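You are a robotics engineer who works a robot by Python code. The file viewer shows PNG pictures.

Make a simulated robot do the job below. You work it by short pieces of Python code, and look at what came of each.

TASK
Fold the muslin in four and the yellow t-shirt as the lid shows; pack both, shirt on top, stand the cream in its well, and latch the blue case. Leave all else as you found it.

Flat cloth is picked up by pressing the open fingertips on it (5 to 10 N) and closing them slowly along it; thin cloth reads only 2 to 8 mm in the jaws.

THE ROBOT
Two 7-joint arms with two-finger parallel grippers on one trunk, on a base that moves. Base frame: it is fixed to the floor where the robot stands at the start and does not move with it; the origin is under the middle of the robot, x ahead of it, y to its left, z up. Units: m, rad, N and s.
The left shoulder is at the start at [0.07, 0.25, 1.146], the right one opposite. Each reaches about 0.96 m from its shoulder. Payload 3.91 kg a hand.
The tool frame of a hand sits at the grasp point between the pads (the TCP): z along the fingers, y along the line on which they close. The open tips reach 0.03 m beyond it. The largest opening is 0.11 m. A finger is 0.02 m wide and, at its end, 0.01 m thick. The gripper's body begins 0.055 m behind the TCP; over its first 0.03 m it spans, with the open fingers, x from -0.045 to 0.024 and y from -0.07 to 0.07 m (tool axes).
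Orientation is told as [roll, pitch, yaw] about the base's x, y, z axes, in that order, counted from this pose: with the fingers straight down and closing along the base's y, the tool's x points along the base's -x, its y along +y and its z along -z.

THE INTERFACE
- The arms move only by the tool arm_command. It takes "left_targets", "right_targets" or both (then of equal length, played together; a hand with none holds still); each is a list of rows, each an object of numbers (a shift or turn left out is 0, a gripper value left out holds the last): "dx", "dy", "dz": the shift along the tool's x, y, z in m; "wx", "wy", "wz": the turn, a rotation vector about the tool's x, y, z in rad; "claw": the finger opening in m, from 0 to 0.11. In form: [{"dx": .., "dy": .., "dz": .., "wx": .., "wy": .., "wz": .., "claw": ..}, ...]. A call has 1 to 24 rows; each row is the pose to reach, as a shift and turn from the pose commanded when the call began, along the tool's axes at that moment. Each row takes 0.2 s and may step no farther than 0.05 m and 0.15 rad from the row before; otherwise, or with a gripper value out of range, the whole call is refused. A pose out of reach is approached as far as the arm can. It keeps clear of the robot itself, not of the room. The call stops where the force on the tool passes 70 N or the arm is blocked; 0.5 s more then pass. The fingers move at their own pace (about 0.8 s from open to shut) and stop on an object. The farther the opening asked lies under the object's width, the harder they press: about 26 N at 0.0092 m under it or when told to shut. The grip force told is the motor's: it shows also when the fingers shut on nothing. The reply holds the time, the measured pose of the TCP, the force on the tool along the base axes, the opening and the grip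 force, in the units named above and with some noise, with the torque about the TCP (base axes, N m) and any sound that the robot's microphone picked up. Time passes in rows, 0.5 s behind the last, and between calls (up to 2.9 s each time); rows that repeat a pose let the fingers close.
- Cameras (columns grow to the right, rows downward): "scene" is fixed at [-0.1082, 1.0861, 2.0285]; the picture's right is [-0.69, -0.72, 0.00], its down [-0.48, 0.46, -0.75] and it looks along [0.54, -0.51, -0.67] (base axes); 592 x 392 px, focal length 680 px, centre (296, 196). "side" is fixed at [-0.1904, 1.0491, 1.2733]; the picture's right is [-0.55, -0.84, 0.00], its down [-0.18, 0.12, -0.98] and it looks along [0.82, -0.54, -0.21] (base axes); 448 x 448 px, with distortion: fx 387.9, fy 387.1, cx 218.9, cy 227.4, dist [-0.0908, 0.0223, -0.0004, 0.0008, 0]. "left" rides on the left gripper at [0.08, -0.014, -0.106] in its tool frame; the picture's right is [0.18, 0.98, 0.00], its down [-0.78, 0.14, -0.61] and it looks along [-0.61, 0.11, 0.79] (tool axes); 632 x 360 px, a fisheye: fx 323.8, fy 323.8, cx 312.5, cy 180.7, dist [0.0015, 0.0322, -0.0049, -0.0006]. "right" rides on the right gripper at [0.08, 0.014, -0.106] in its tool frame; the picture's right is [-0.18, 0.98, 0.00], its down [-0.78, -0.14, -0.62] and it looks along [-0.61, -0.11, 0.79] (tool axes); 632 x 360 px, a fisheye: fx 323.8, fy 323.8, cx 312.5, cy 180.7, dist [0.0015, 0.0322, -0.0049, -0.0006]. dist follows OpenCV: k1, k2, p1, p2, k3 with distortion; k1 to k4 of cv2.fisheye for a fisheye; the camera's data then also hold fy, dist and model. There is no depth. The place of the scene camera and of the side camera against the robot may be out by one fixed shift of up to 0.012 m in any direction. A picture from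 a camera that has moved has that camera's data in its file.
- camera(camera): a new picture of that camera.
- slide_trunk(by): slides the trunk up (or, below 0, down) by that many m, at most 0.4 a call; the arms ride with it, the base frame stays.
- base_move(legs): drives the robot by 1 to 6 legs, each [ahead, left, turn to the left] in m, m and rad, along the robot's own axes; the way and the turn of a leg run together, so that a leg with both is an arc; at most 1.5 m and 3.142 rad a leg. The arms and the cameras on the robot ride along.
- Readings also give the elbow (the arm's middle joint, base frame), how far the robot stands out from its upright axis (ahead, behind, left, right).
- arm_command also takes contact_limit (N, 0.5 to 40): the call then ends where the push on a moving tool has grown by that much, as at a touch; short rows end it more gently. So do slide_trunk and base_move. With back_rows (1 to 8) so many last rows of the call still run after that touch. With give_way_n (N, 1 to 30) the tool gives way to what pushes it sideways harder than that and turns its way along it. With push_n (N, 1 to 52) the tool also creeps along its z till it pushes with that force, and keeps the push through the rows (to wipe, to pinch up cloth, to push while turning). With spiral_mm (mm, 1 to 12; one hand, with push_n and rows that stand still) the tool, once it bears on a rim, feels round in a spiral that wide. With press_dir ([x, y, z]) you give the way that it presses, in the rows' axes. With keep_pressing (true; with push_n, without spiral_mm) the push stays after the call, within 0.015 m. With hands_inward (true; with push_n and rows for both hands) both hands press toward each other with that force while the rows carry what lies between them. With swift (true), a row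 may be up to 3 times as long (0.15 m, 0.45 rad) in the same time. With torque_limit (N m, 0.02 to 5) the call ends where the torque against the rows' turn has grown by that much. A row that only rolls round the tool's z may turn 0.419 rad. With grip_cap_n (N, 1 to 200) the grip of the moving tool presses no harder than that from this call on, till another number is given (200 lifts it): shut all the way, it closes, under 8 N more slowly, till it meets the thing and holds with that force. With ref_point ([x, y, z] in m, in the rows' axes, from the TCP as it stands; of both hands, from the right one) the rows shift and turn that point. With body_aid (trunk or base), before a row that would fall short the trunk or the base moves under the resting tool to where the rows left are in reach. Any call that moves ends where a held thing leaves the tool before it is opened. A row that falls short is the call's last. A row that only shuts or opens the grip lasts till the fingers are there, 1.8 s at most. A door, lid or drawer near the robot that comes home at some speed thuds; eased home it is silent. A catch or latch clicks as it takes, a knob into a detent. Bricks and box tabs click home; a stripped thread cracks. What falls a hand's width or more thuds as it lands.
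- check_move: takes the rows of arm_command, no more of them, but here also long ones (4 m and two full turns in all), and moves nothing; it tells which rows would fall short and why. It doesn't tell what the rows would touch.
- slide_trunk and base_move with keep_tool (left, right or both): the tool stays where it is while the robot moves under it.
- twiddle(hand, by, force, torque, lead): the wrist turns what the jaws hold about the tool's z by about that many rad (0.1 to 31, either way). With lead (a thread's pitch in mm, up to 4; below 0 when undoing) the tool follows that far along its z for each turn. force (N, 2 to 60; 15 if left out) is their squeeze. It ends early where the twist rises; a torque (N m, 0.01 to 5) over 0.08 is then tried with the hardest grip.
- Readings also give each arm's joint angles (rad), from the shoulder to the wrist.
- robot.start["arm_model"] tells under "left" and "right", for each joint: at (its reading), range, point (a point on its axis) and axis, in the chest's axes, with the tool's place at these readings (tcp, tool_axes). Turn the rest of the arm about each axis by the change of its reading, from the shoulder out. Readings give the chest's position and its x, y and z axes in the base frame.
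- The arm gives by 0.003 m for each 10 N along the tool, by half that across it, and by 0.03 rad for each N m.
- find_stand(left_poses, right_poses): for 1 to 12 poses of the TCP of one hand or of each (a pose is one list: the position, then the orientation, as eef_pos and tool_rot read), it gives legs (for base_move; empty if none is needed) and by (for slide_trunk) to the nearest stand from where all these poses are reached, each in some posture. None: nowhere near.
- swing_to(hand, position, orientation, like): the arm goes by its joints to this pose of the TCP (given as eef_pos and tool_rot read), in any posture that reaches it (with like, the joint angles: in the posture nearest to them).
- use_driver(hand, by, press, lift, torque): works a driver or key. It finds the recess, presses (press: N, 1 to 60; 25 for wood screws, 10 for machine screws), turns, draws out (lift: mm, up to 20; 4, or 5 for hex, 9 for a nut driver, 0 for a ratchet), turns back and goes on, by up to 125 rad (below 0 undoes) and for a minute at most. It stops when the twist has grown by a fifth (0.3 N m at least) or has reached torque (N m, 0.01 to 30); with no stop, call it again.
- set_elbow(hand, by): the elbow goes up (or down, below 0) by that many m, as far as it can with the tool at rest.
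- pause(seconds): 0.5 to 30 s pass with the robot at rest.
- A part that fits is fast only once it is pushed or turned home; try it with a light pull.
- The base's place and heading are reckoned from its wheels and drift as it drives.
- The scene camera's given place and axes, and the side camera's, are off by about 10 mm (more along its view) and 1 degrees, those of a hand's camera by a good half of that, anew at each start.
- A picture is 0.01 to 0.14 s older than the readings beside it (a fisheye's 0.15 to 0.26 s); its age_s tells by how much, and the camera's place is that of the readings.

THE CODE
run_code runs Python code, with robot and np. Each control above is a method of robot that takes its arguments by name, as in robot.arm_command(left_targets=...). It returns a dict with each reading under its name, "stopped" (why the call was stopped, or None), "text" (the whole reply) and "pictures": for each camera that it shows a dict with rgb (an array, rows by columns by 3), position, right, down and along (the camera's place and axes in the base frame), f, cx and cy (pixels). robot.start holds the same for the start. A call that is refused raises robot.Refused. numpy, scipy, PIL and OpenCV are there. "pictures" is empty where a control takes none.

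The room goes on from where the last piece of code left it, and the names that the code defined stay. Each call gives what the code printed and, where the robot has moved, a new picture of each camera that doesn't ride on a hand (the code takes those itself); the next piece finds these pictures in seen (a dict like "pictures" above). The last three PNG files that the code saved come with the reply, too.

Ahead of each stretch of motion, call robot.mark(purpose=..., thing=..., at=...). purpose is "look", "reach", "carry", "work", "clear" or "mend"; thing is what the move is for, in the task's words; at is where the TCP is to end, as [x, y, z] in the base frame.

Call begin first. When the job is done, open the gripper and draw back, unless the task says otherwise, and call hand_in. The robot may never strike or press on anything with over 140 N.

Request:
begin()

```text
The code runs in /workdir/runs/start0.
time: 0.0
left_eef_pos: [0.5709, 0.3065, 1.0668]
left_tool_rot: [0.002, 0.002, -0.007]
left_ft_force: [0.0, 0.0, 0.0]
left_moment: [0.0, 0.0, 0.0]
left_width: 0.11
left_grip_force: 0.1
left_joint angles: [1.84, 0.958, -1.628, 1.794, 1.756, -1.695, 0.836]
left_elbow: [0.3079, 0.566, 1.2099]
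right_eef_pos: [0.4862, -0.1273, 1.0902]
right_tool_rot: [0.003, -0.005, -0.004]
right_ft_force: [0.0, 0.0, 0.0]
right_moment: [0.0, 0.0, 0.0]
right_width: 0.11
right_grip_force: 0.1
right_joint angles: [1.805, 0.668, -1.468, 2.004, -1.306, 1.71, -1.773]
right_elbow: [0.3871, -0.482, 1.223]
trunk travel left (down, up): [-0.581, 0.359]
robot x, y, heading: [-0.0017, -0.0035, -0.004]
stands out: [0.63, 0.29, 0.64, 0.55]
chest position: [0.0043, 0.0005, 1.1453]
chest axes: [[1.0, 0.0, -0.0038], [0.0, 1.0, -0.0006], [0.0038, 0.0006, 1.0]]
at 0 s; pictures: scene, side
```

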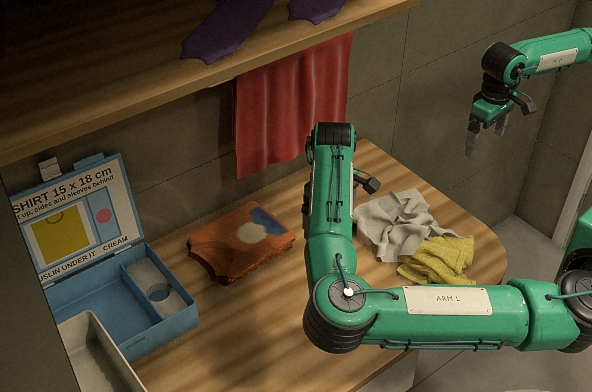

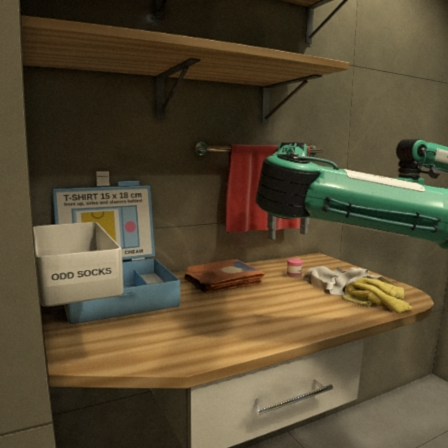

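```python
from PIL import Image
import cv2, os, json
print(os.getcwd())
print({k:(v if k!='pictures' else list(v.keys())) for k,v in robot.start.items() if k!='text'})
P={}
for c in ['left','right','scene','side']:
    r=robot.camera(camera=c)
    p=r['pictures'][c]; P[c]=p
    print(c,{k:v for k,v in p.items() if k!='rgb'})
def save(p,name,s=2,box=None):
    im=Image.fromarray(p['rgb'] if isinstance(p,dict) else p)
    if box: im=im.crop(box)
    im=im.resize((int(im.width*s),int(im.height*s)),Image.LANCZOS); im.save(name)
save(P['left'],'l.png');save(P['right'],'r.png');save(P['scene'],'s.png',2.5)
```

```text
/workdir/runs/start0
{'stopped': None, 'time': 0.0, 'left_eef_pos': [0.5709, 0.3065, 1.0668], 'left_tool_rot': [0.002, 0.002, -0.007], 'left_ft_force': [0.0, 0.0, 0.0], 'left_moment': [0.0, 0.0, 0.0], 'left_width': 0.11, 'left_grip_force': 0.1, 'left_joint angles': [1.84, 0.958, -1.628, 1.794, 1.756, -1.695, 0.836], 'left_elbow': [0.3079, 0.566, 1.2099], 'right_eef_pos': [0.4862, -0.1273, 1.0902], 'right_tool_rot': [0.003, -0.005, -0.004], 'right_ft_force': [0.0, 0.0, 0.0], 'right_moment': [0.0, 0.0, 0.0], 'right_width': 0.11, 'right_grip_force': 0.1, 'right_joint angles': [1.805, 0.668, -1.468, 2.004, -1.306, 1.71, -1.773], 'right_elbow': [0.3871, -0.482, 1.223], 'trunk travel left (down, up)': [-0.581, 0.359], 'robot x, y, heading': [-0.0017, -0.0035, -0.004], 'stands out': [0.63, 0.29, 0.64, 0.55], 'chest position': [0.0043, 0.0005, 1.1453], 'chest axes': [[1.0, 0.0, -0.0038], [0.0, 1.0, -0.0006], [0.0038, 0.0006, 1.0]], 'pictures': ['scene', 'right', 'left', 'side'], 'arm_model': {'left': {'at': [1.83923, 0.95888, -1.62787, 1.79367, 1.75545, -1.69524, 0.83531], 'range': [[-1.15192, 2.96706], [-0.40143, 2.56563], [-2.56563, 2.56563], [0.03491, 2.51327], [-2.86234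, 2.86234], [-2.00713, 2.00713], [-3.00197, 3.00197]], 'point': [[0.0656, 0.1738, 0.0007], [0.0656, 0.2494, 0.0007], [0.132, 0.3476, 0.0193], [0.3029, 0.5653, 0.066], [0.3954, 0.4911, 0.0847], [0.5616, 0.3048, 0.1165], [0.5619, 0.3049, 0.0615]], 'axis': [[0.0, -1.0, -0.0006], [-0.269, -0.0005, 0.9631], [-0.5532, -0.8185, -0.155], [0.2236, 0.0333, -0.9741], [-0.6603, 0.7403, -0.1263], [-0.7458, -0.6661, -0.0055], [-0.0055, -0.002, 1.0]], 'slides': [False, False, False, False, False, False, False], 'tcp': [0.5626, 0.3052, -0.0735], 'tool_axes': [[-1.0, 0.0065, -0.0055], [0.0065, 1.0, 0.0021], [0.0055, 0.002, -1.0]]}, 'right': {'at': [1.80484, 0.66829, -1.46712, 2.00381, -1.30481, 1.71095, -1.7736], 'range': [[-1.15192, 2.96706], [-0.40143, 2.56563], [-2.56563, 2.56563], [0.03491, 2.51327], [-2.86234, 2.86234], [-2.00713, 2.00713], [-3.00197, 3.00197]], 'point': [[0.0656, -0.175, 0.0005], [0.0656, -0.2506, 0.0004], [0.1571, -0.325, 0.0226], [0.3822, -0.4829, 0.0792], [0.4247, -0.373, 0.1019], [0.4754, -0.1293, 0.1387], [0.4761, -0.1291, 0.0837]], 'axis': [[0.0, -1.0, -0.0006], [0.2357, 0.0005, -0.9718], [0.7627, -0.6198, 0.1846], [-0.2967, -0.0817, 0.9515], [0.2015, 0.9685, 0.146], [-0.9786, 0.2053, -0.0114], [0.0125, 0.004, -0.9999]], 'slides': [False, False, False, False, False, False, False], 'tcp': [0.4778, -0.1285, -0.0513], 'tool_axes': [[-0.9999, 0.0039, -0.0124], [0.0039, 1.0, 0.004], [0.0125, 0.004, -0.9999]]}}}
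left {'position': array([0.4913, 0.2921, 1.1731]), 'right': array([-1.715e-01,  9.852e-01,  5.000e-04]), 'down': array([0.778 , 0.1352, 0.6135]), 'along': array([ 0.6043,  0.1056, -0.7896]), 'f': 323.8, 'cx': 312.5, 'cy': 180.7, 'fy': 323.8, 'dist': array([ 0.0015,  0.0322, -0.0049, -0.0006]), 'model': 'fisheye', 'age_s': 0.201}
right {'position': array([ 0.4051, -0.1124,  1.196 ]), 'right': array([0.1825, 0.9832, 0.0029]), 'down': array([ 0.7721, -0.1451,  0.6187]), 'along': array([ 0.6087, -0.1106, -0.7856]), 'f': 323.8, 'cx': 312.5, 'cy': 180.7, 'fy': 323.8, 'dist': array([ 0.0015,  0.0322, -0.0049, -0.0006]), 'model': 'fisheye', 'age_s': 0.185}
scene {'position': array([-0.1082,  1.0861,  2.0285]), 'right': array([-0.6891, -0.7247,  0.    ]), 'down': array([-0.483 ,  0.4592, -0.7456]), 'along': array([ 0.5403, -0.5137, -0.6664]), 'f': 680.1, 'cx': 296.0, 'cy': 196.0, 'age_s': 0.066}
side {'position': array([-0.1904,  1.0491,  1.2733]), 'right': array([-0.5499, -0.8352,  0.    ]), 'down': array([-0.177 ,  0.1165, -0.9773]), 'along': array([ 0.8163, -0.5374, -0.2119]), 'f': 387.9, 'cx': 218.9, 'cy': 227.4, 'fy': 387.1, 'dist': array([-0.0908,  0.0223, -0.0004,  0.0008,  0.    ]), 'model': 'radial', 'age_s': 0.123}
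at 0 s; pictures: l.png, r.png, s.png
```

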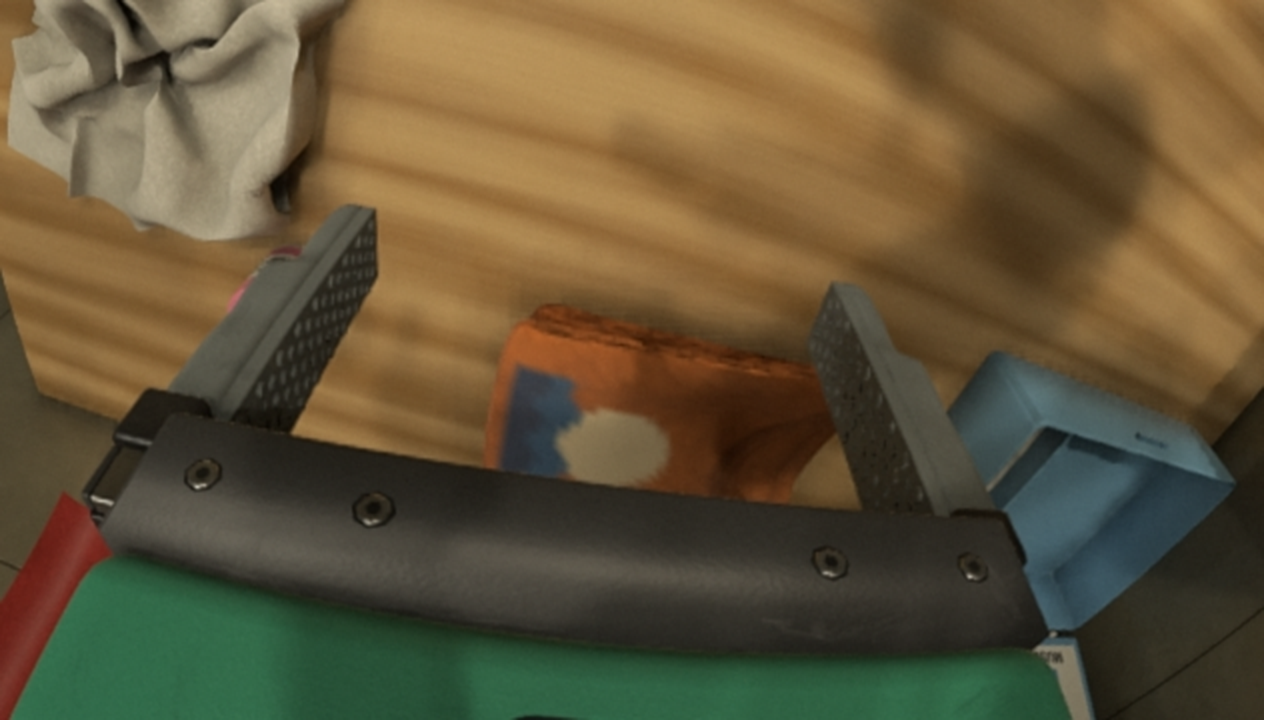

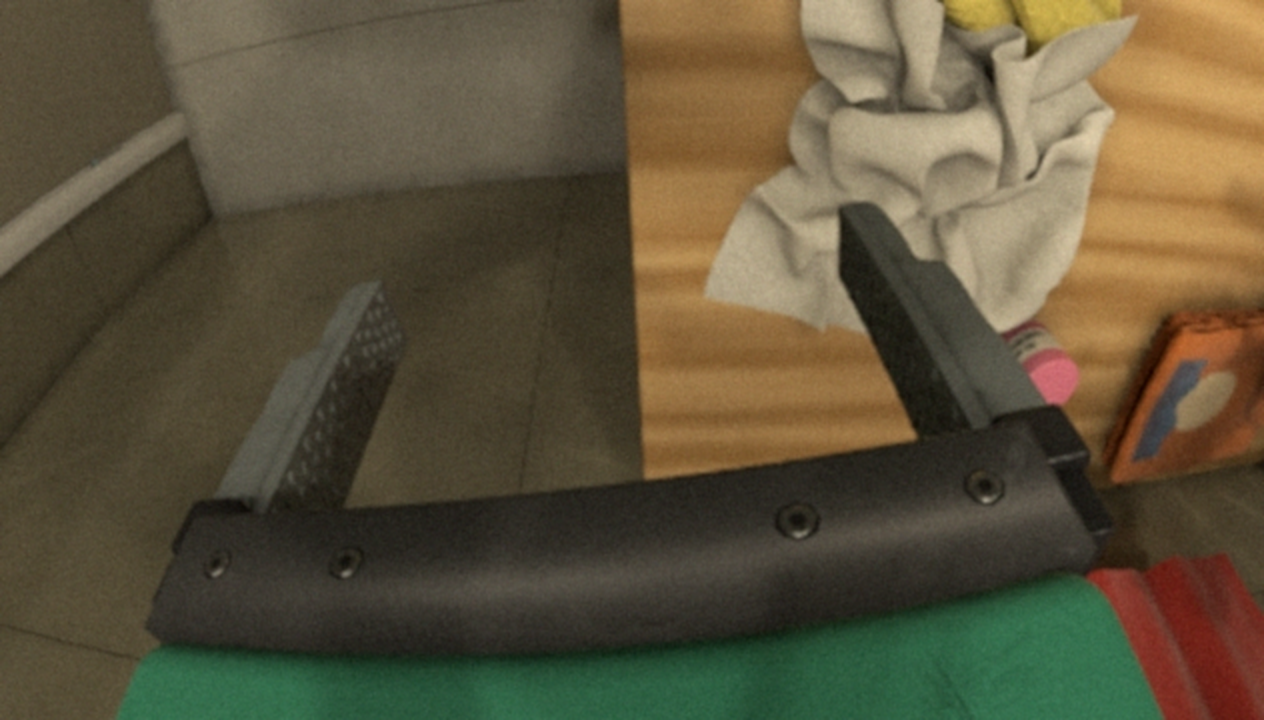

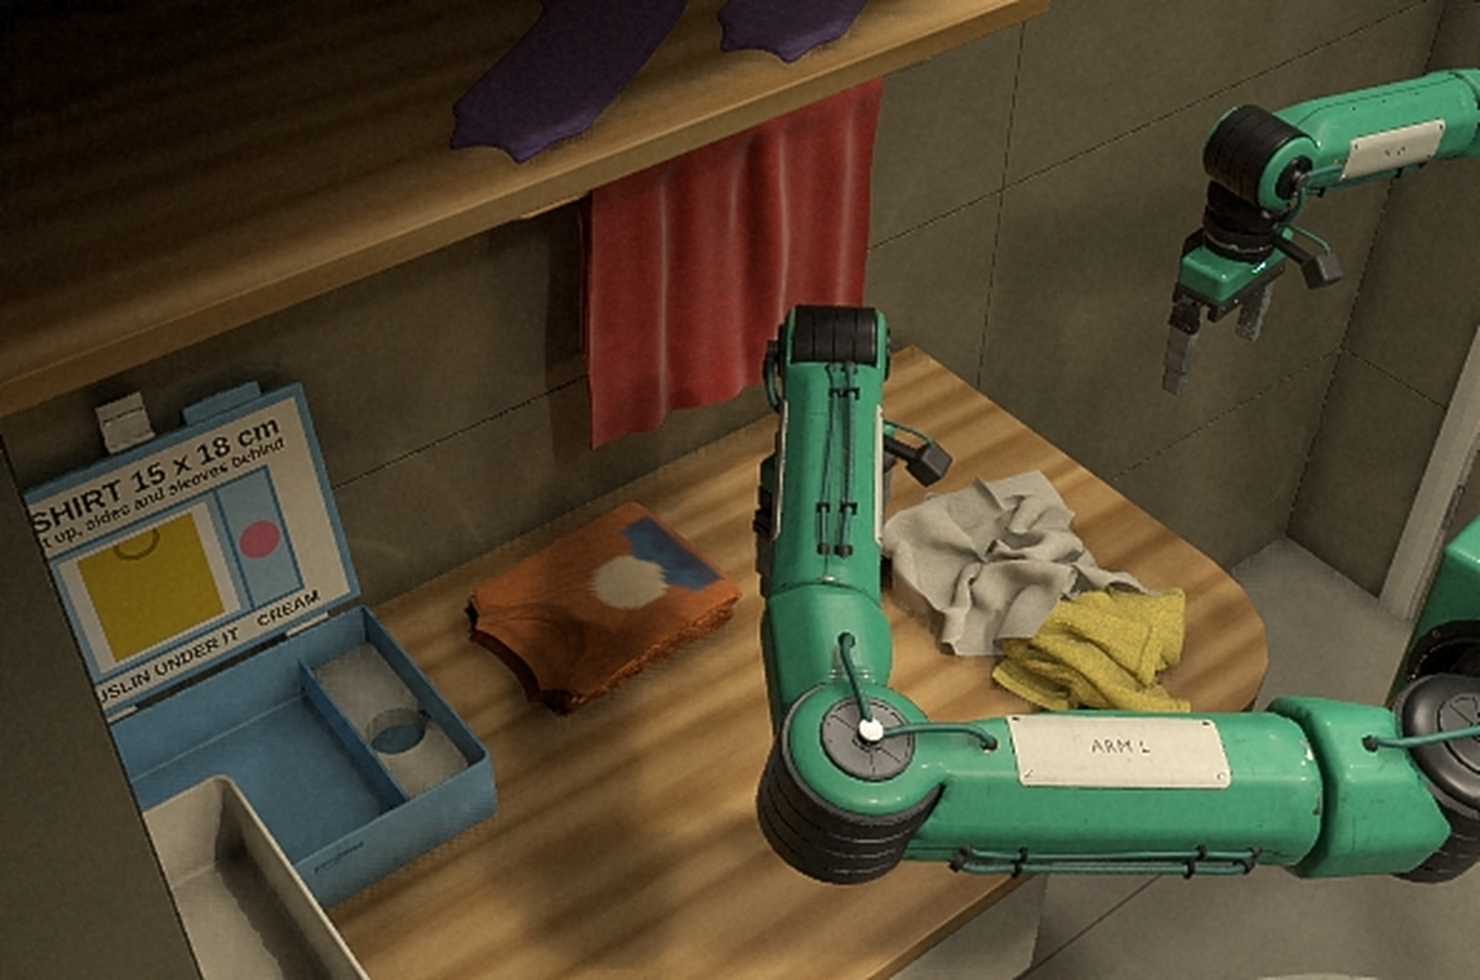

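```python
from scipy.spatial.transform import Rotation as Rot
def K(p): return np.array([[p['f'],0,p['cx']],[0,p.get('fy',p['f']),p['cy']],[0,0,1.]])
def Rc(p):
    M=np.array([p['right'],p['down'],p['along']]).T
    u,s,vt=np.linalg.svd(M); return u@vt
def rays(p,uv):
    uv=np.array(uv,float).reshape(-1,1,2)
    m=p.get('model')
    if m=='fisheye':
        x=(uv[:,0,0]-p['cx'])/p['f']; y=(uv[:,0,1]-p['cy'])/p['fy']
        td=np.hypot(x,y); t=td.copy(); k=p['dist']
        for i in range(20):
            t=t-(t*(1+k[0]*t**2+k[1]*t**4+k[2]*t**6+k[3]*t**8)-td)/(1+3*k[0]*t**2+5*k[1]*t**4+7*k[2]*t**6+9*k[3]*t**8)
        s=np.sin(t)/np.maximum(td,1e-9)
        d=np.stack([x*s,y*s,np.cos(t)],1)
    else:
        if m=='radial': n=cv2.undistortPoints(uv,K(p),np.array(p['dist']))[:,0]
        else: n=np.stack([(uv[:,0,0]-p['cx'])/p['f'],(uv[:,0,1]-p['cy'])/p['f']],1)
        d=np.c_[n,np.ones(len(n))]
    d=d@Rc(p).T
    return d/np.linalg.norm(d,axis=1,keepdims=True)
def proj(p,X):
    X=np.array(X,float).reshape(-1,3)
    c=(X-p['position'])@Rc(p); m=p.get('model')
    if m=='fisheye':
        r=np.hypot(c[:,0],c[:,1]); t=np.arctan2(r,c[:,2]); k=p['dist']
        td=t*(1+k[0]*t**2+k[1]*t**4+k[2]*t**6+k[3]*t**8)
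        td=np.where(t>1.5,10,td)
        s=td/np.maximum(r,1e-9)
        return np.stack([p['cx']+p['f']*c[:,0]*s,p['cy']+p['fy']*c[:,1]*s],1)
    x=c[:,0]/c[:,2];y=c[:,1]/c[:,2]
    if m=='radial':
        k1,k2,p1,p2,k3=p['dist']; r2=x*x+y*y; g=1+k1*r2+k2*r2**2+k3*r2**3
        x,y=x*g+2*p1*x*y+p2*(r2+2*x*x), y*g+p1*(r2+2*y*y)+2*p2*x*y
    return np.stack([p['cx']+p['f']*x,p['cy']+p.get('fy',p['f'])*y],1)
def onz(p,uv,z):
    d=rays(p,uv); t=(z-p['position'][2])/d[:,2]
    return p['position']+d*t[:,None]
def tri(*obs):
    A=np.zeros((3,3));b=np.zeros(3)
    L=[]
    for p,uv in obs:
        d=rays(p,uv)[0]; M=np.eye(3)-np.outer(d,d); A+=M;b+=M@p['position'];L.append((M,p['position']))
    X=np.linalg.solve(A,b)
    return X.round(4),[round(float(np.linalg.norm(M@(X-o))),4) for M,o in L]
np.set_printoptions(precision=4,suppress=True)
save(P['side'],'a.png',3.3)
save(P['side'],'b.png',7,(30,160,200,330))
save(P['side'],'c.png',6,(190,220,448,340))
```

```text
at 0 s; pictures: a.png, b.png, c.png
```

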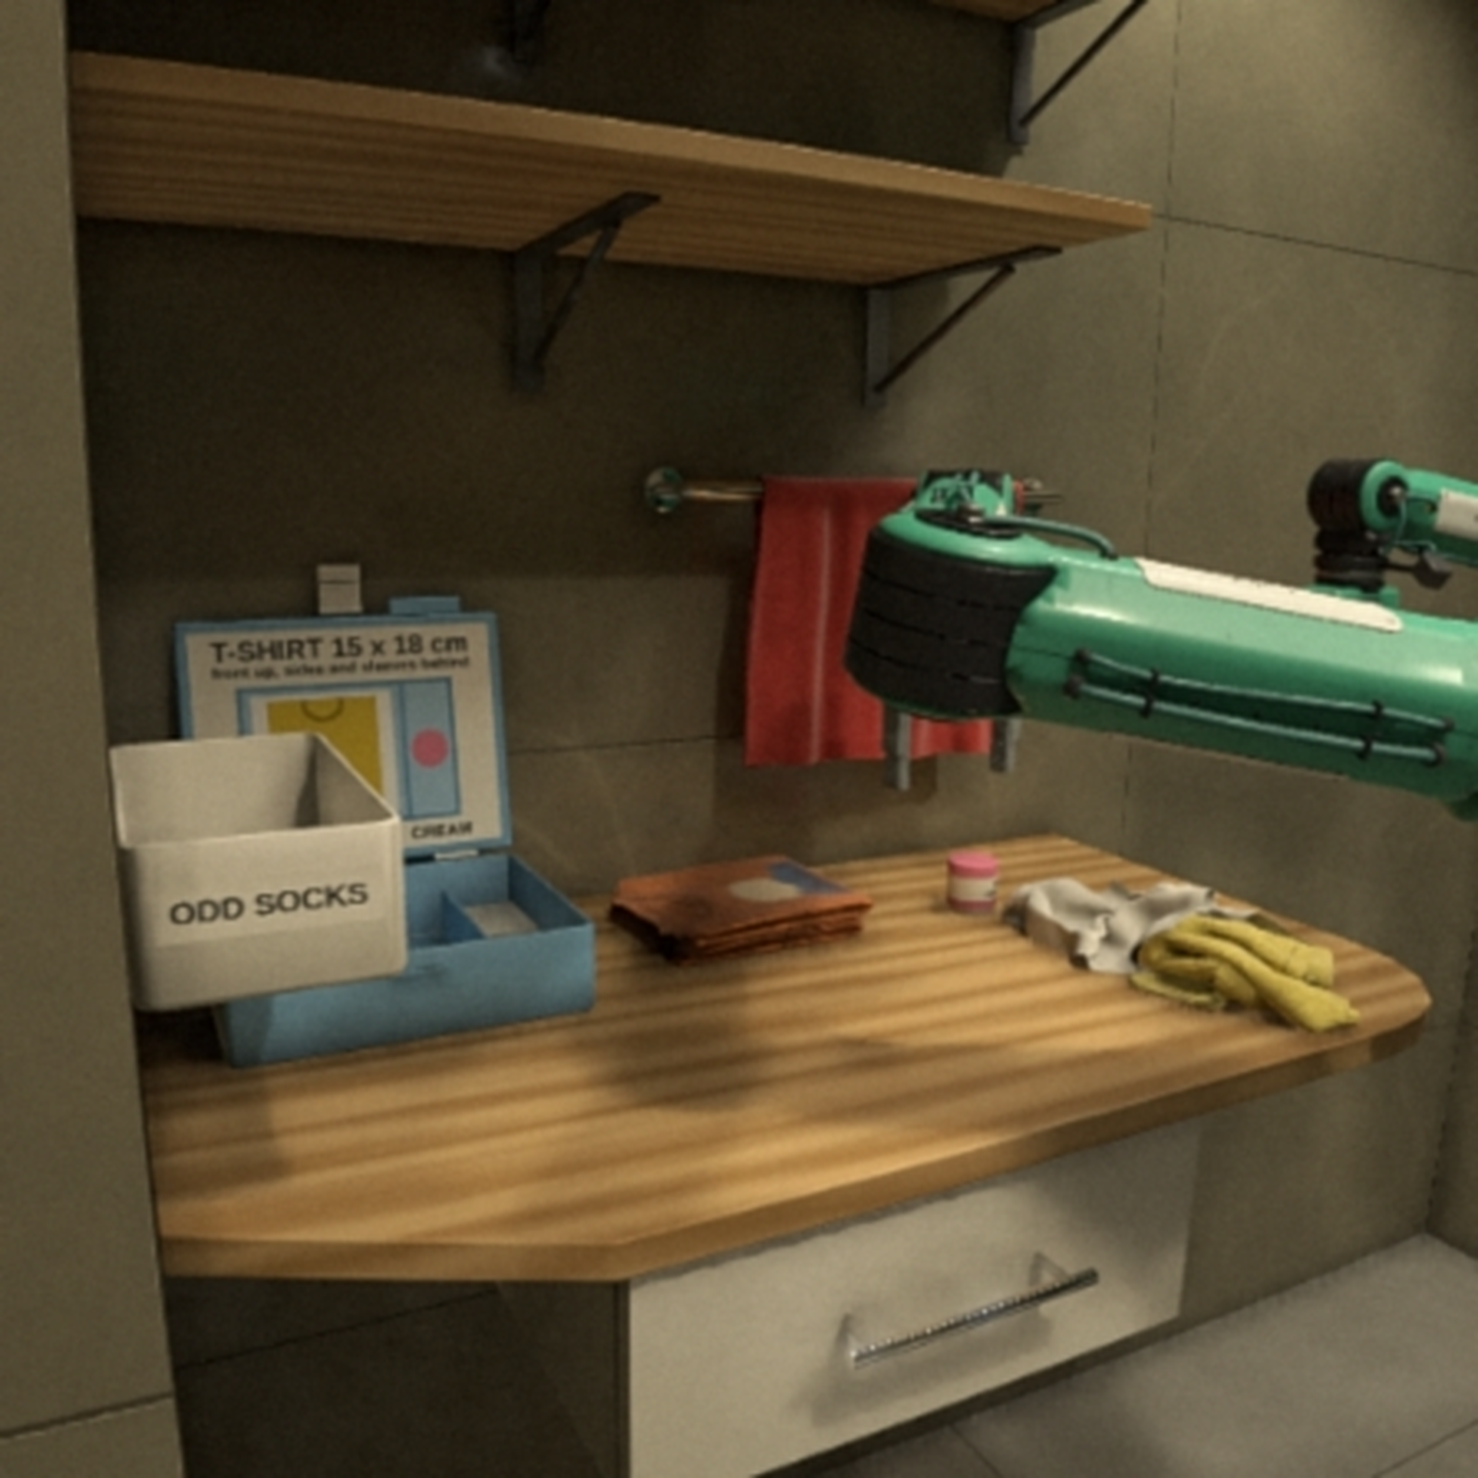

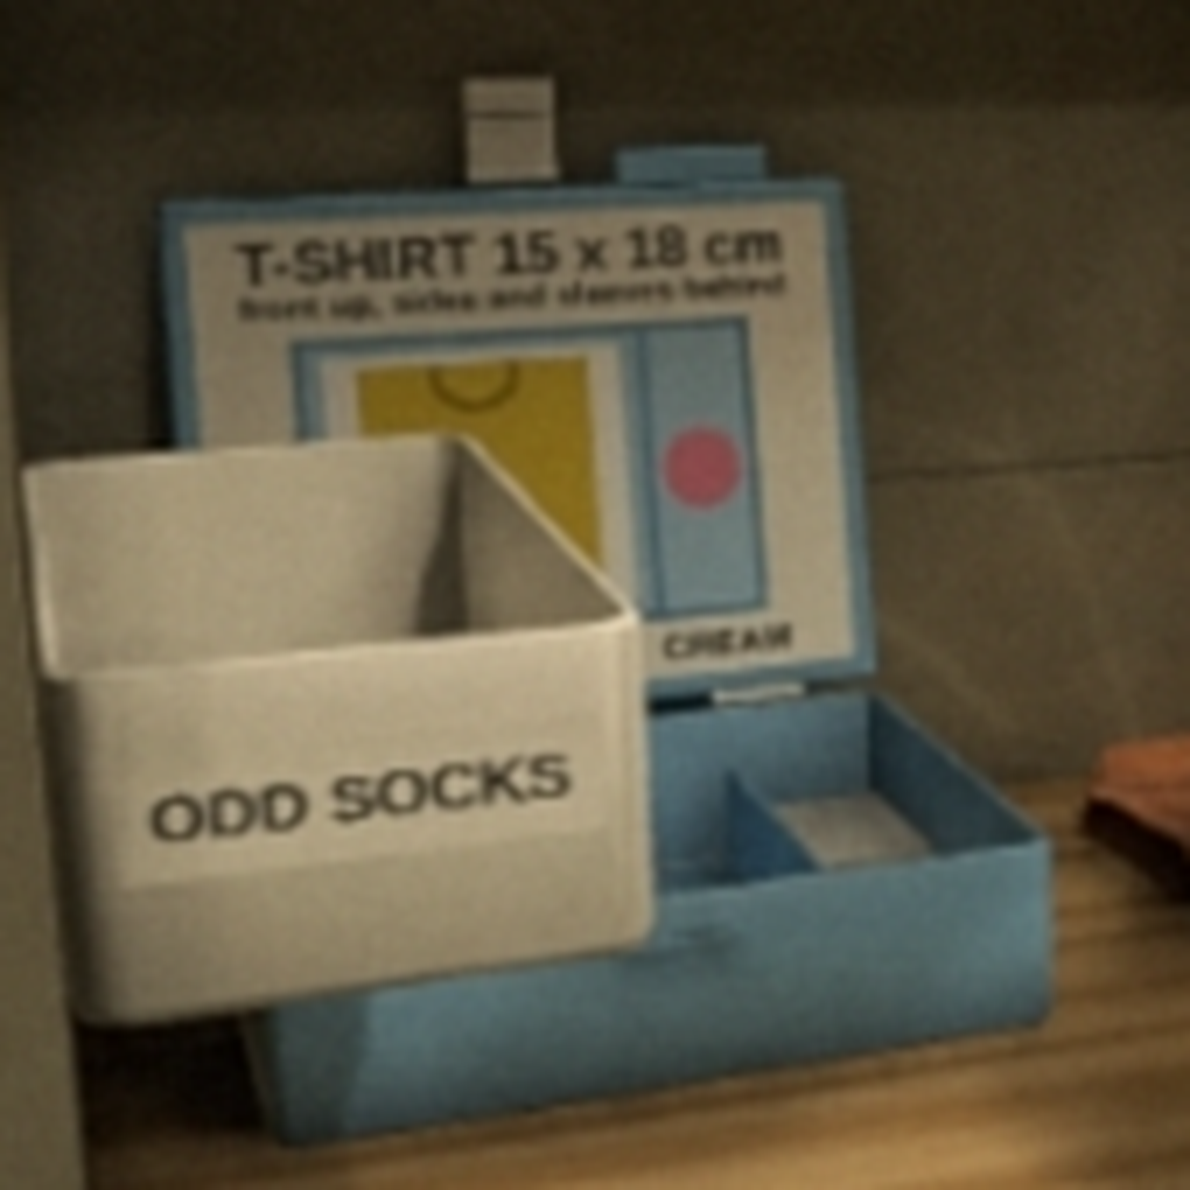

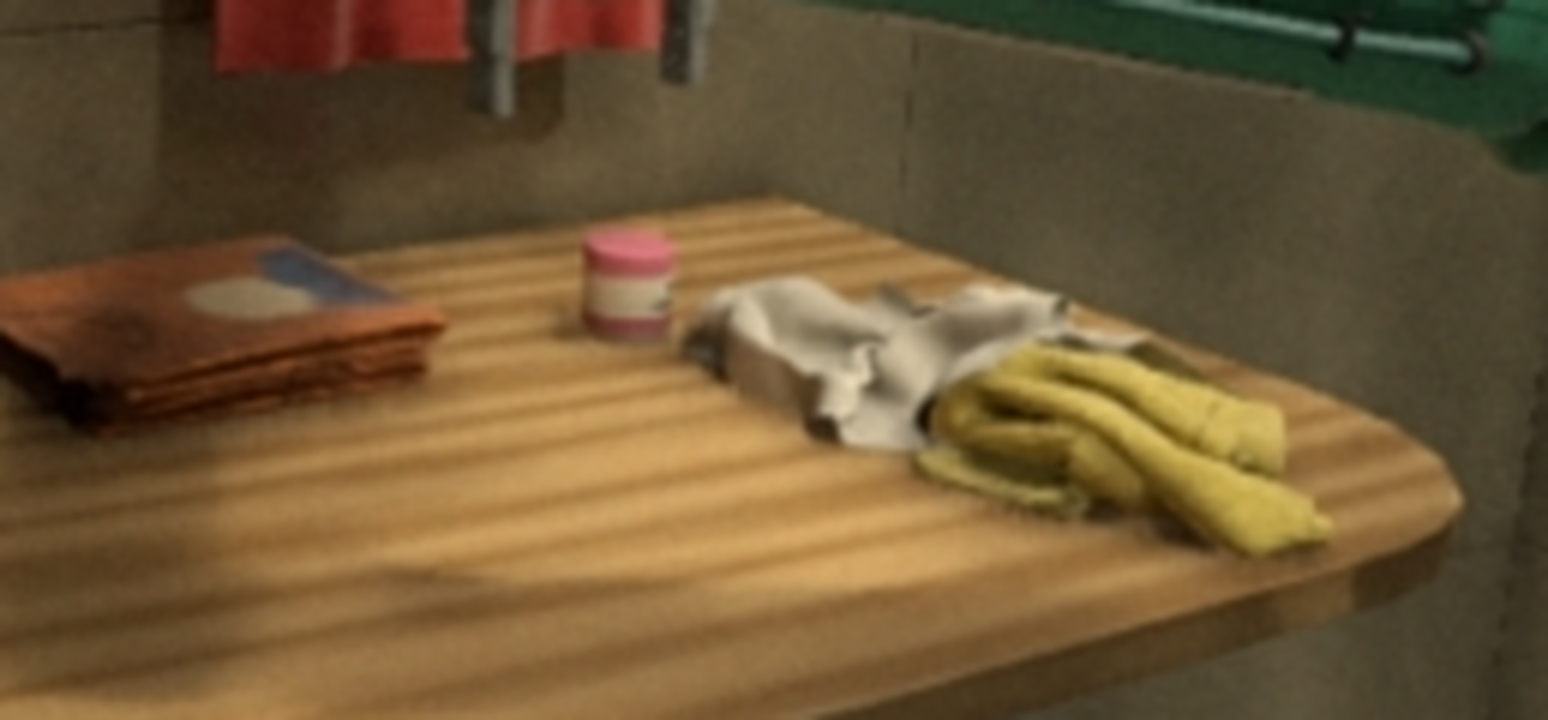

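```python
S,D,L,Rr=P['scene'],P['side'],P['left'],P['right']
a=lambda u,v,s:(np.array([u,v])+0.5)/s-0.5
pts={'table far right':[(S,a(912,346,2.5)),(D,a(1058,835,3.3))],
'case FR top':[(S,a(490,757,2.5)),(D,a(593,925,3.3))],
'case FR bot':[(S,a(495,812,2.5)),(D,a(592,1008,3.3))],
'case BR top':[(S,a(364,606,2.5)),(D,a(511,855,3.3))],
'lid TR':[(S,a(301,382,2.5)),(D,a(496,614,3.3))],
'latch top R':[(S,a(140,393,2.5)),(D,a(360,565,3.3))],
'latch top L':[(S,a(96,408,2.5)),(D,a(318,566,3.3))],
'tab top R':[(S,a(257,381,2.5)),(D,a(458,597,3.3))],
'tab top L':[(S,a(182,409,2.5)),(D,a(390,598,3.3))],
'bin far R':[(S,a(222,774,2.5)),(D,a(318,733,3.3))],
'shelf R':[(S,a(1047,12,2.5)),(D,a(1150,228,3.3))],
'towel BL':[(S,a(592,447,2.5)),(D,a(746,765,3.3))],
'cream top':[(Rr,a(1052,375,2)),(D,a(973,860,3.3))],
'orange disc':[(S,a(629,582,2.5)),(D,a(765,889,3.3)),(L,a(612,447,2)),(Rr,a(1207,400,2))],
'orange disc LR':[(L,a(612,447,2)),(Rr,a(1207,400,2))],
'muslin corner':[(S,a(1039,470,2.5)),(Rr,a(706,294,2))],
'table far right L':[(S,a(912,346,2.5)),(L,a(38,393,2))],
}
for k,v in pts.items(): print(k,tri(*v))
```

```text
table far right (array([ 0.9138, -0.1842,  0.8144]), [0.0134, 0.0134])
case FR top (array([0.6947, 0.6026, 0.9142]), [0.0075, 0.0075])
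case FR bot (array([0.6956, 0.6052, 0.8415]), [0.0077, 0.0077])
case BR top (array([0.9163, 0.5769, 0.913 ]), [0.0086, 0.0086])
lid TR (array([0.9621, 0.5661, 1.142 ]), [0.0109, 0.0109])
latch top R (array([0.9752, 0.6943, 1.1939]), [0.0118, 0.0118])
latch top L (array([0.982 , 0.7299, 1.1943]), [0.0105, 0.0105])
tab top R (array([0.9667, 0.6022, 1.1601]), [0.0107, 0.0107])
tab top L (array([0.9744, 0.6666, 1.1621]), [0.0108, 0.0108])
bin far R (array([0.6755, 0.8228, 1.1013]), [0.01, 0.01])
shelf R (array([0.5498, 0.1474, 1.479 ]), [0.0098, 0.0098])
towel BL (array([0.8819, 0.3272, 0.978 ]), [0.01, 0.01])
cream top (array([0.7151, 0.1463, 0.8868]), [0.0011, 0.0011])
orange disc (array([0.8007, 0.3514, 0.8707]), [0.0139, 0.0035, 0.0155, 0.0091])
orange disc LR (array([0.7746, 0.3329, 0.8916]), [0.0007, 0.0007])
muslin corner (array([ 0.663 , -0.0997,  0.8169]), [0.0108, 0.0108])
table far right L (array([ 0.8239, -0.0917,  0.9051]), [0.0246, 0.0246])
at 0 s; pictures: none, as the robot has not moved
```

```python
R0=np.array([[-1,0,0],[0,1,0],[0,0,-1.]])
def Rm(rpy): return Rot.from_euler('xyz',rpy).as_matrix()@R0
def rpy_of(R): return Rot.from_matrix(R@R0.T).as_euler('xyz')
st=robot.start
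from PIL import ImageDraw
def crop(p,box,s,name,pts=None,grid=None):
    im=Image.fromarray(p['rgb']).crop(box); im=im.resize((int(im.width*s),int(im.height*s)),Image.BICUBIC)
    d=ImageDraw.Draw(im)
    if grid:
        for u in range((box[0]//grid+1)*grid,box[2],grid):
            x=(u+.5-box[0])*s; d.line([x,0,x,8],fill='white'); d.text((x+2,8),str(u),fill='white')
        for v in range((box[1]//grid+1)*grid,box[3],grid):
            y=(v+.5-box[1])*s; d.line([0,y,8,y],fill='white'); d.text((10,y-5),str(v),fill='white')
    if pts is not None:
        for i,(u,v) in enumerate(proj(p,pts)):
            x=(u+.5-box[0])*s;y=(v+.5-box[1])*s
            d.ellipse([x-3,y-3,x+3,y+3],outline='cyan'); d.text((x+4,y-4),str(i),fill='cyan')
    if name: im.save(name)
    return im
def tips(r,h):
    R=Rm(r[h+'_tool_rot']);p=np.array(r[h+'_eef_pos']);w=r[h+'_width']/2
    return np.array([p+R@[0,s*(w+0.005),0.03] for s in (1,-1)])
T=np.r_[tips(st,'left'),tips(st,'right')]
print(T,proj(S,T),proj(D,T))
crop(S,(440,70,560,170),8,'a.png',T,10)
crop(D,(250,190,330,250),10,'b.png',T,10)
def ortho(p,z=0.835,xr=(0.25,1.0),yr=(-0.25,0.95),res=0.001):
    xs=np.arange(xr[1],xr[0],-res);ys=np.arange(yr[1],yr[0],-res)
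    X,Y=np.meshgrid(xs,ys,indexing='ij')
    uv=proj(p,np.stack([X.ravel(),Y.ravel(),np.full(X.size,z)],1)).reshape(X.shape+(2,)).astype(np.float32)
    return cv2.remap(p['rgb'],uv[...,0],uv[...,1],cv2.INTER_CUBIC)
def gridim(im,xr,yr,res,step=0.05,lines=True):
    im=Image.fromarray(im); d=ImageDraw.Draw(im,'RGBA')
    for x in np.arange(np.ceil(xr[0]/step)*step,xr[1],step):
        v=(xr[1]-x)/res; d.line([0,v,im.width if lines else 10,v],fill=(255,255,255,60)); d.text((2,v-11),'%.2f'%x,fill='cyan')
    for y in np.arange(np.ceil(yr[0]/step)*step,yr[1],step):
        u=(yr[1]-y)/res; d.line([u,0,u,im.height if lines else 10],fill=(255,255,255,60)); d.text((u+2,2),'%.2f'%y,fill='cyan')
    return im
def top(p,name,z=0.835,xr=(0.25,1.0),yr=(-0.25,0.95),res=0.001,step=0.05):
    im=gridim(ortho(p,z,xr,yr,res),xr,yr,res,step)
    if name: im.save(name)
    return im
top(S,'c.png')
```

```text
[[ 0.5713  0.3666  1.0369]
 [ 0.5704  0.2466  1.0367]
 [ 0.4866 -0.0672  1.0604]
 [ 0.4861 -0.1872  1.06  ]] [[321.918  235.2783]
 [361.6361 208.2124]
 [481.814  154.5277]
 [511.3793 133.1908]] [[275.2981 233.6038]
 [307.1772 228.4705]
 [397.0948 214.1006]
 [417.4971 210.7609]]
at 0 s; pictures: a.png, b.png, c.png
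```

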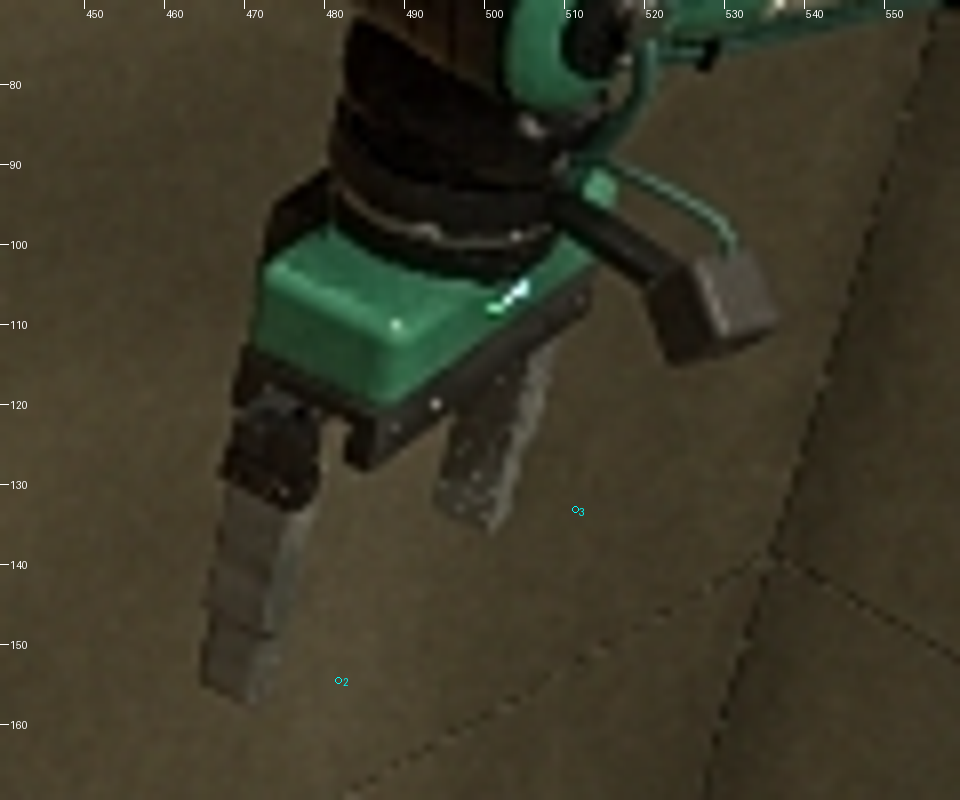

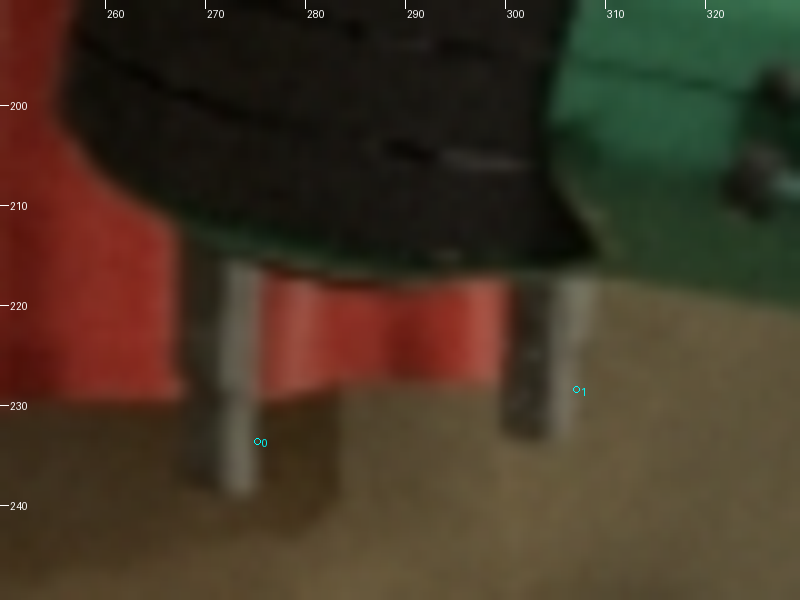

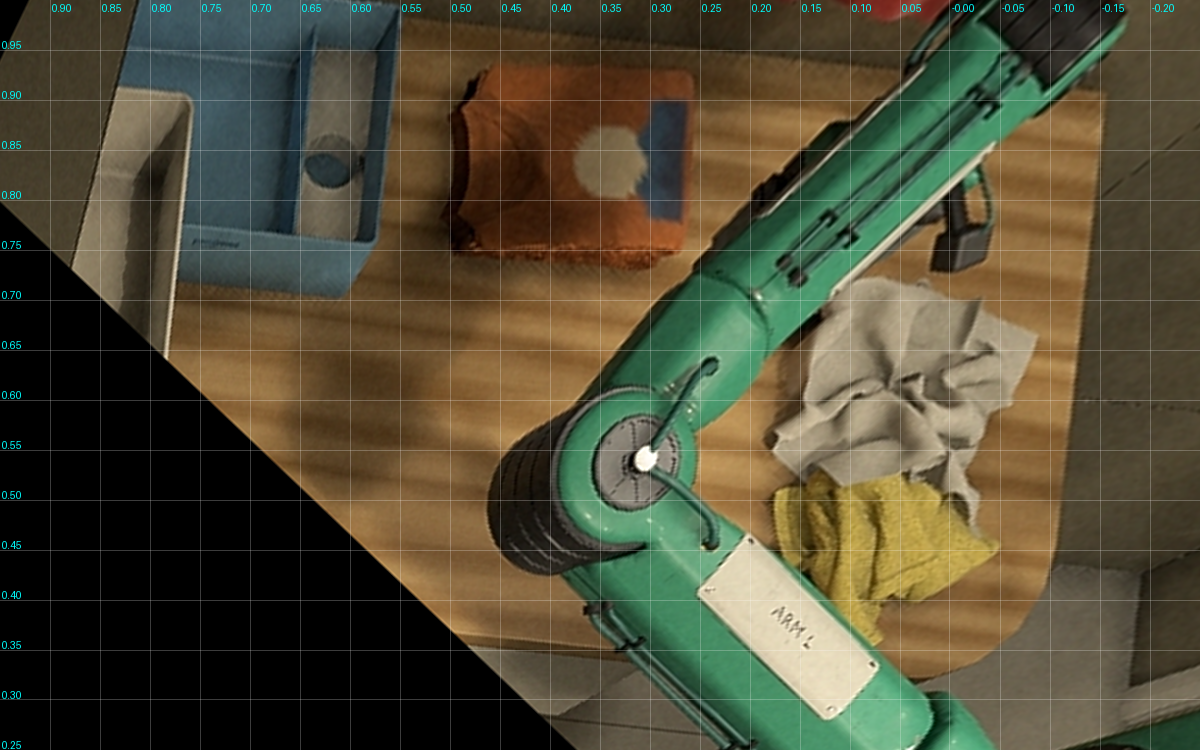

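```python
def avg(cam,n=6):
    ps=[robot.camera(camera=cam)['pictures'][cam] for i in range(n)]
    p=dict(ps[-1]); p['rgb']=np.mean([q['rgb'].astype(float) for q in ps],0).round().astype(np.uint8)
    p['position']=np.mean([q['position'] for q in ps],0)
    return p
S0,D0,L0,R0p=[avg(c) for c in ['scene','side','left','right']]
print(robot.camera(camera='scene').get('time'))
crop(S0,(0,140,230,392),5,'a.png',None,10)
crop(S0,(330,120,530,320),6,'b.png',None,10)
crop(R0p,(300,0,632,300),4,'c.png',None,10)
```

```text
None
at 0 s; pictures: a.png, b.png, c.png
```

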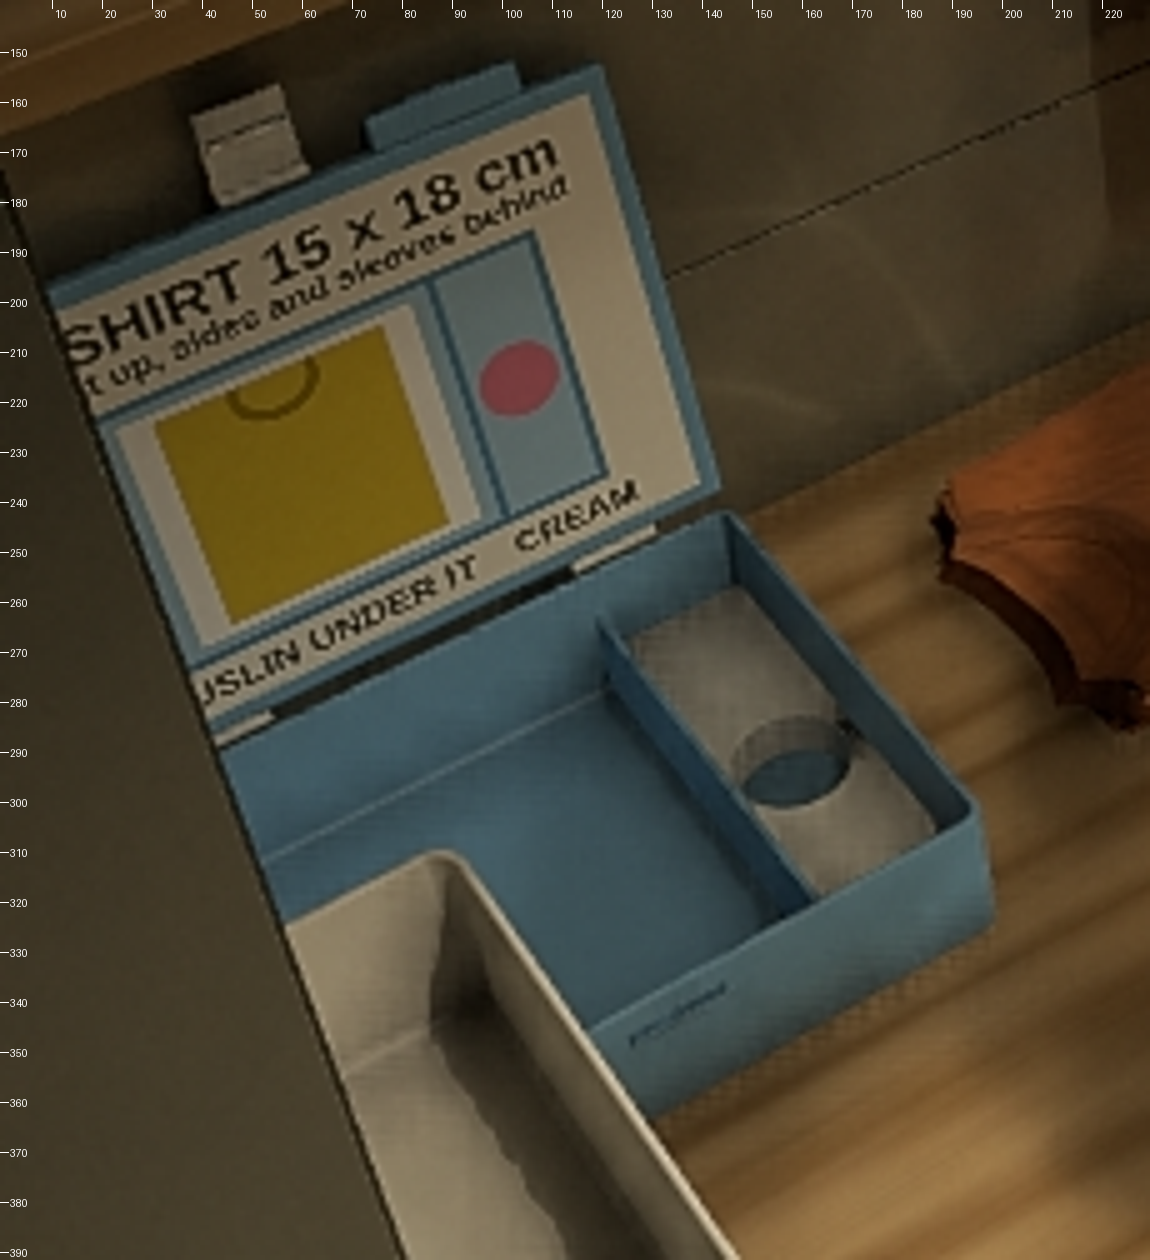

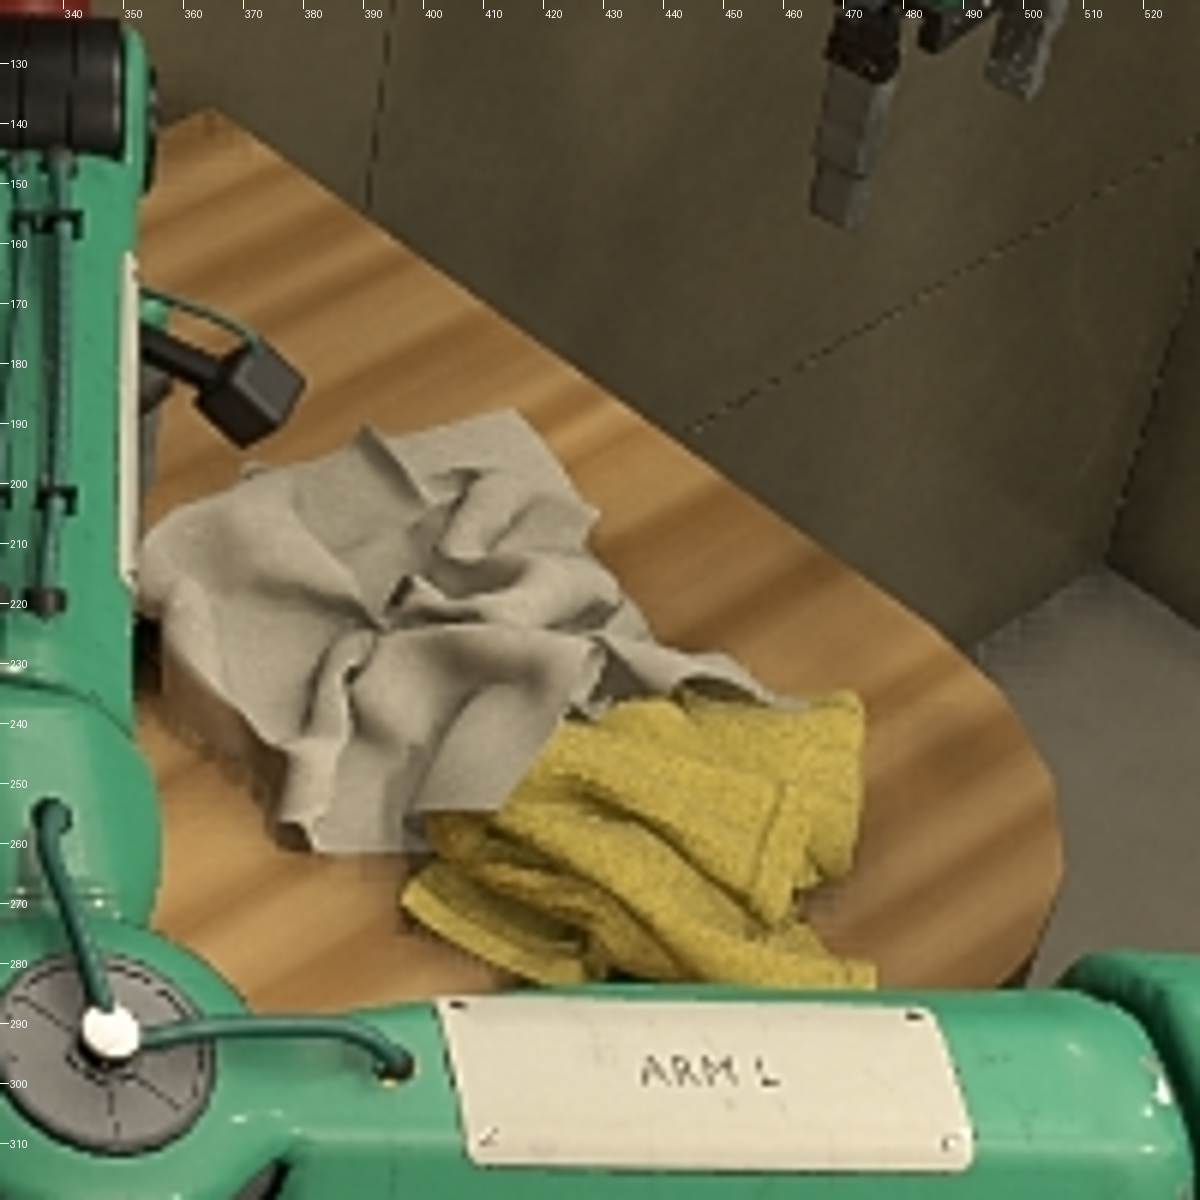

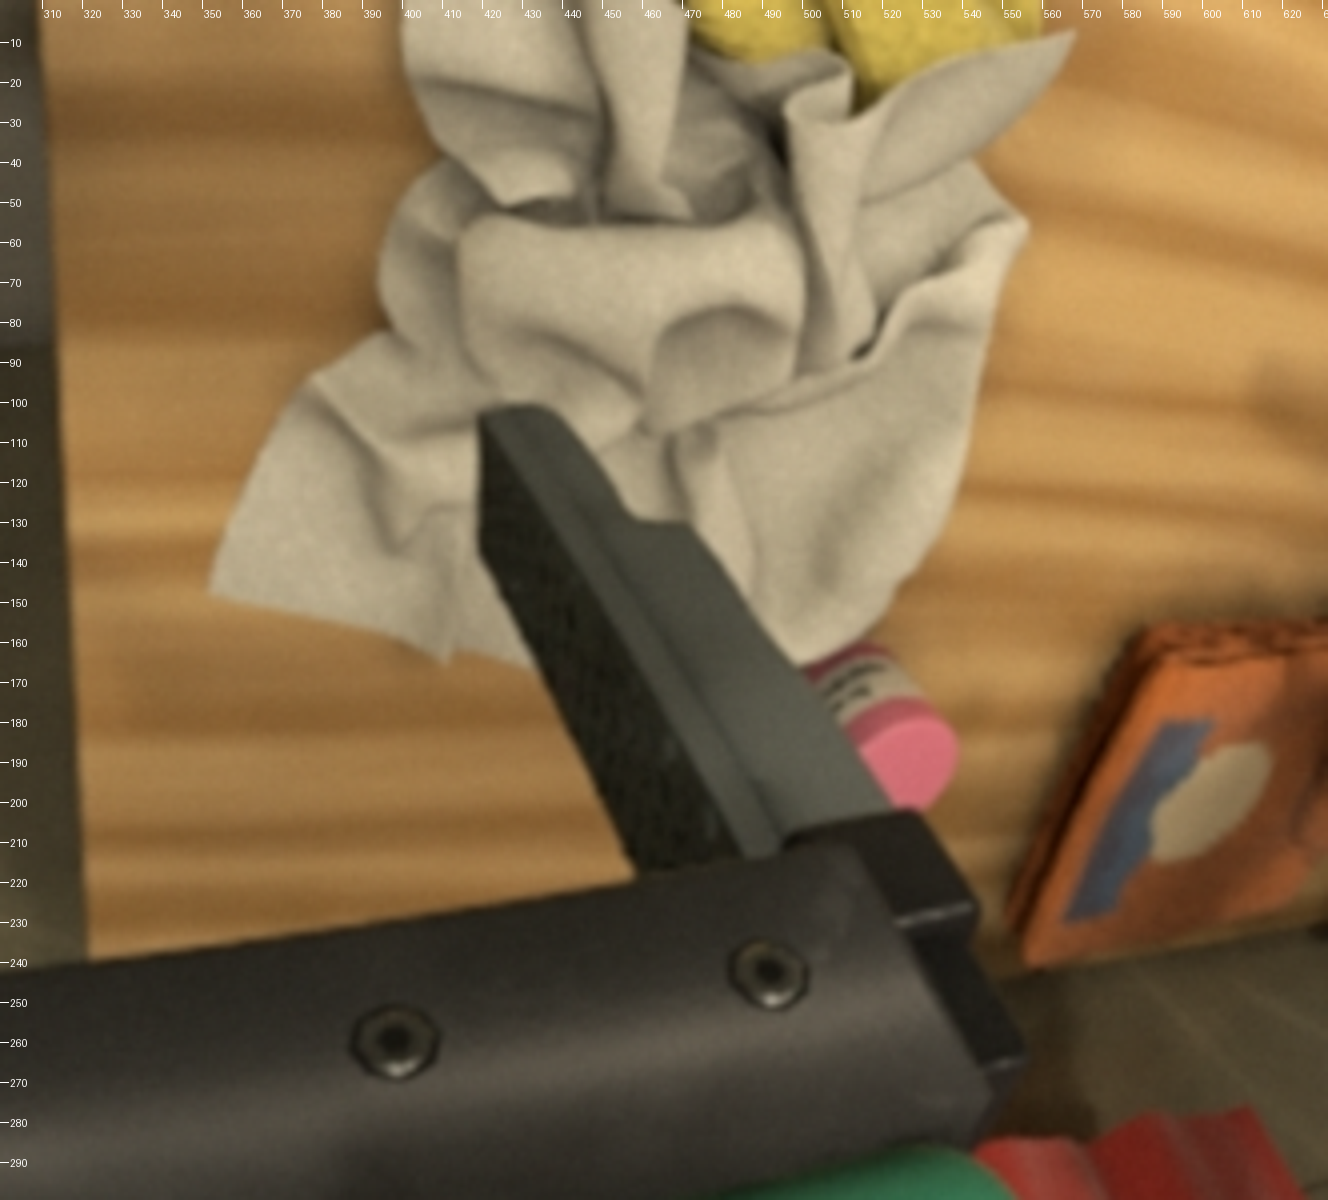

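```python
crop(L0,(0,0,330,260),4,'a.png',None,10)
crop(L0,(380,100,632,360),5,'b.png',None,10)
crop(D0,(30,160,448,400),3.6,'c.png',None,10)
```

```text
at 0 s; pictures: a.png, b.png, c.png
```

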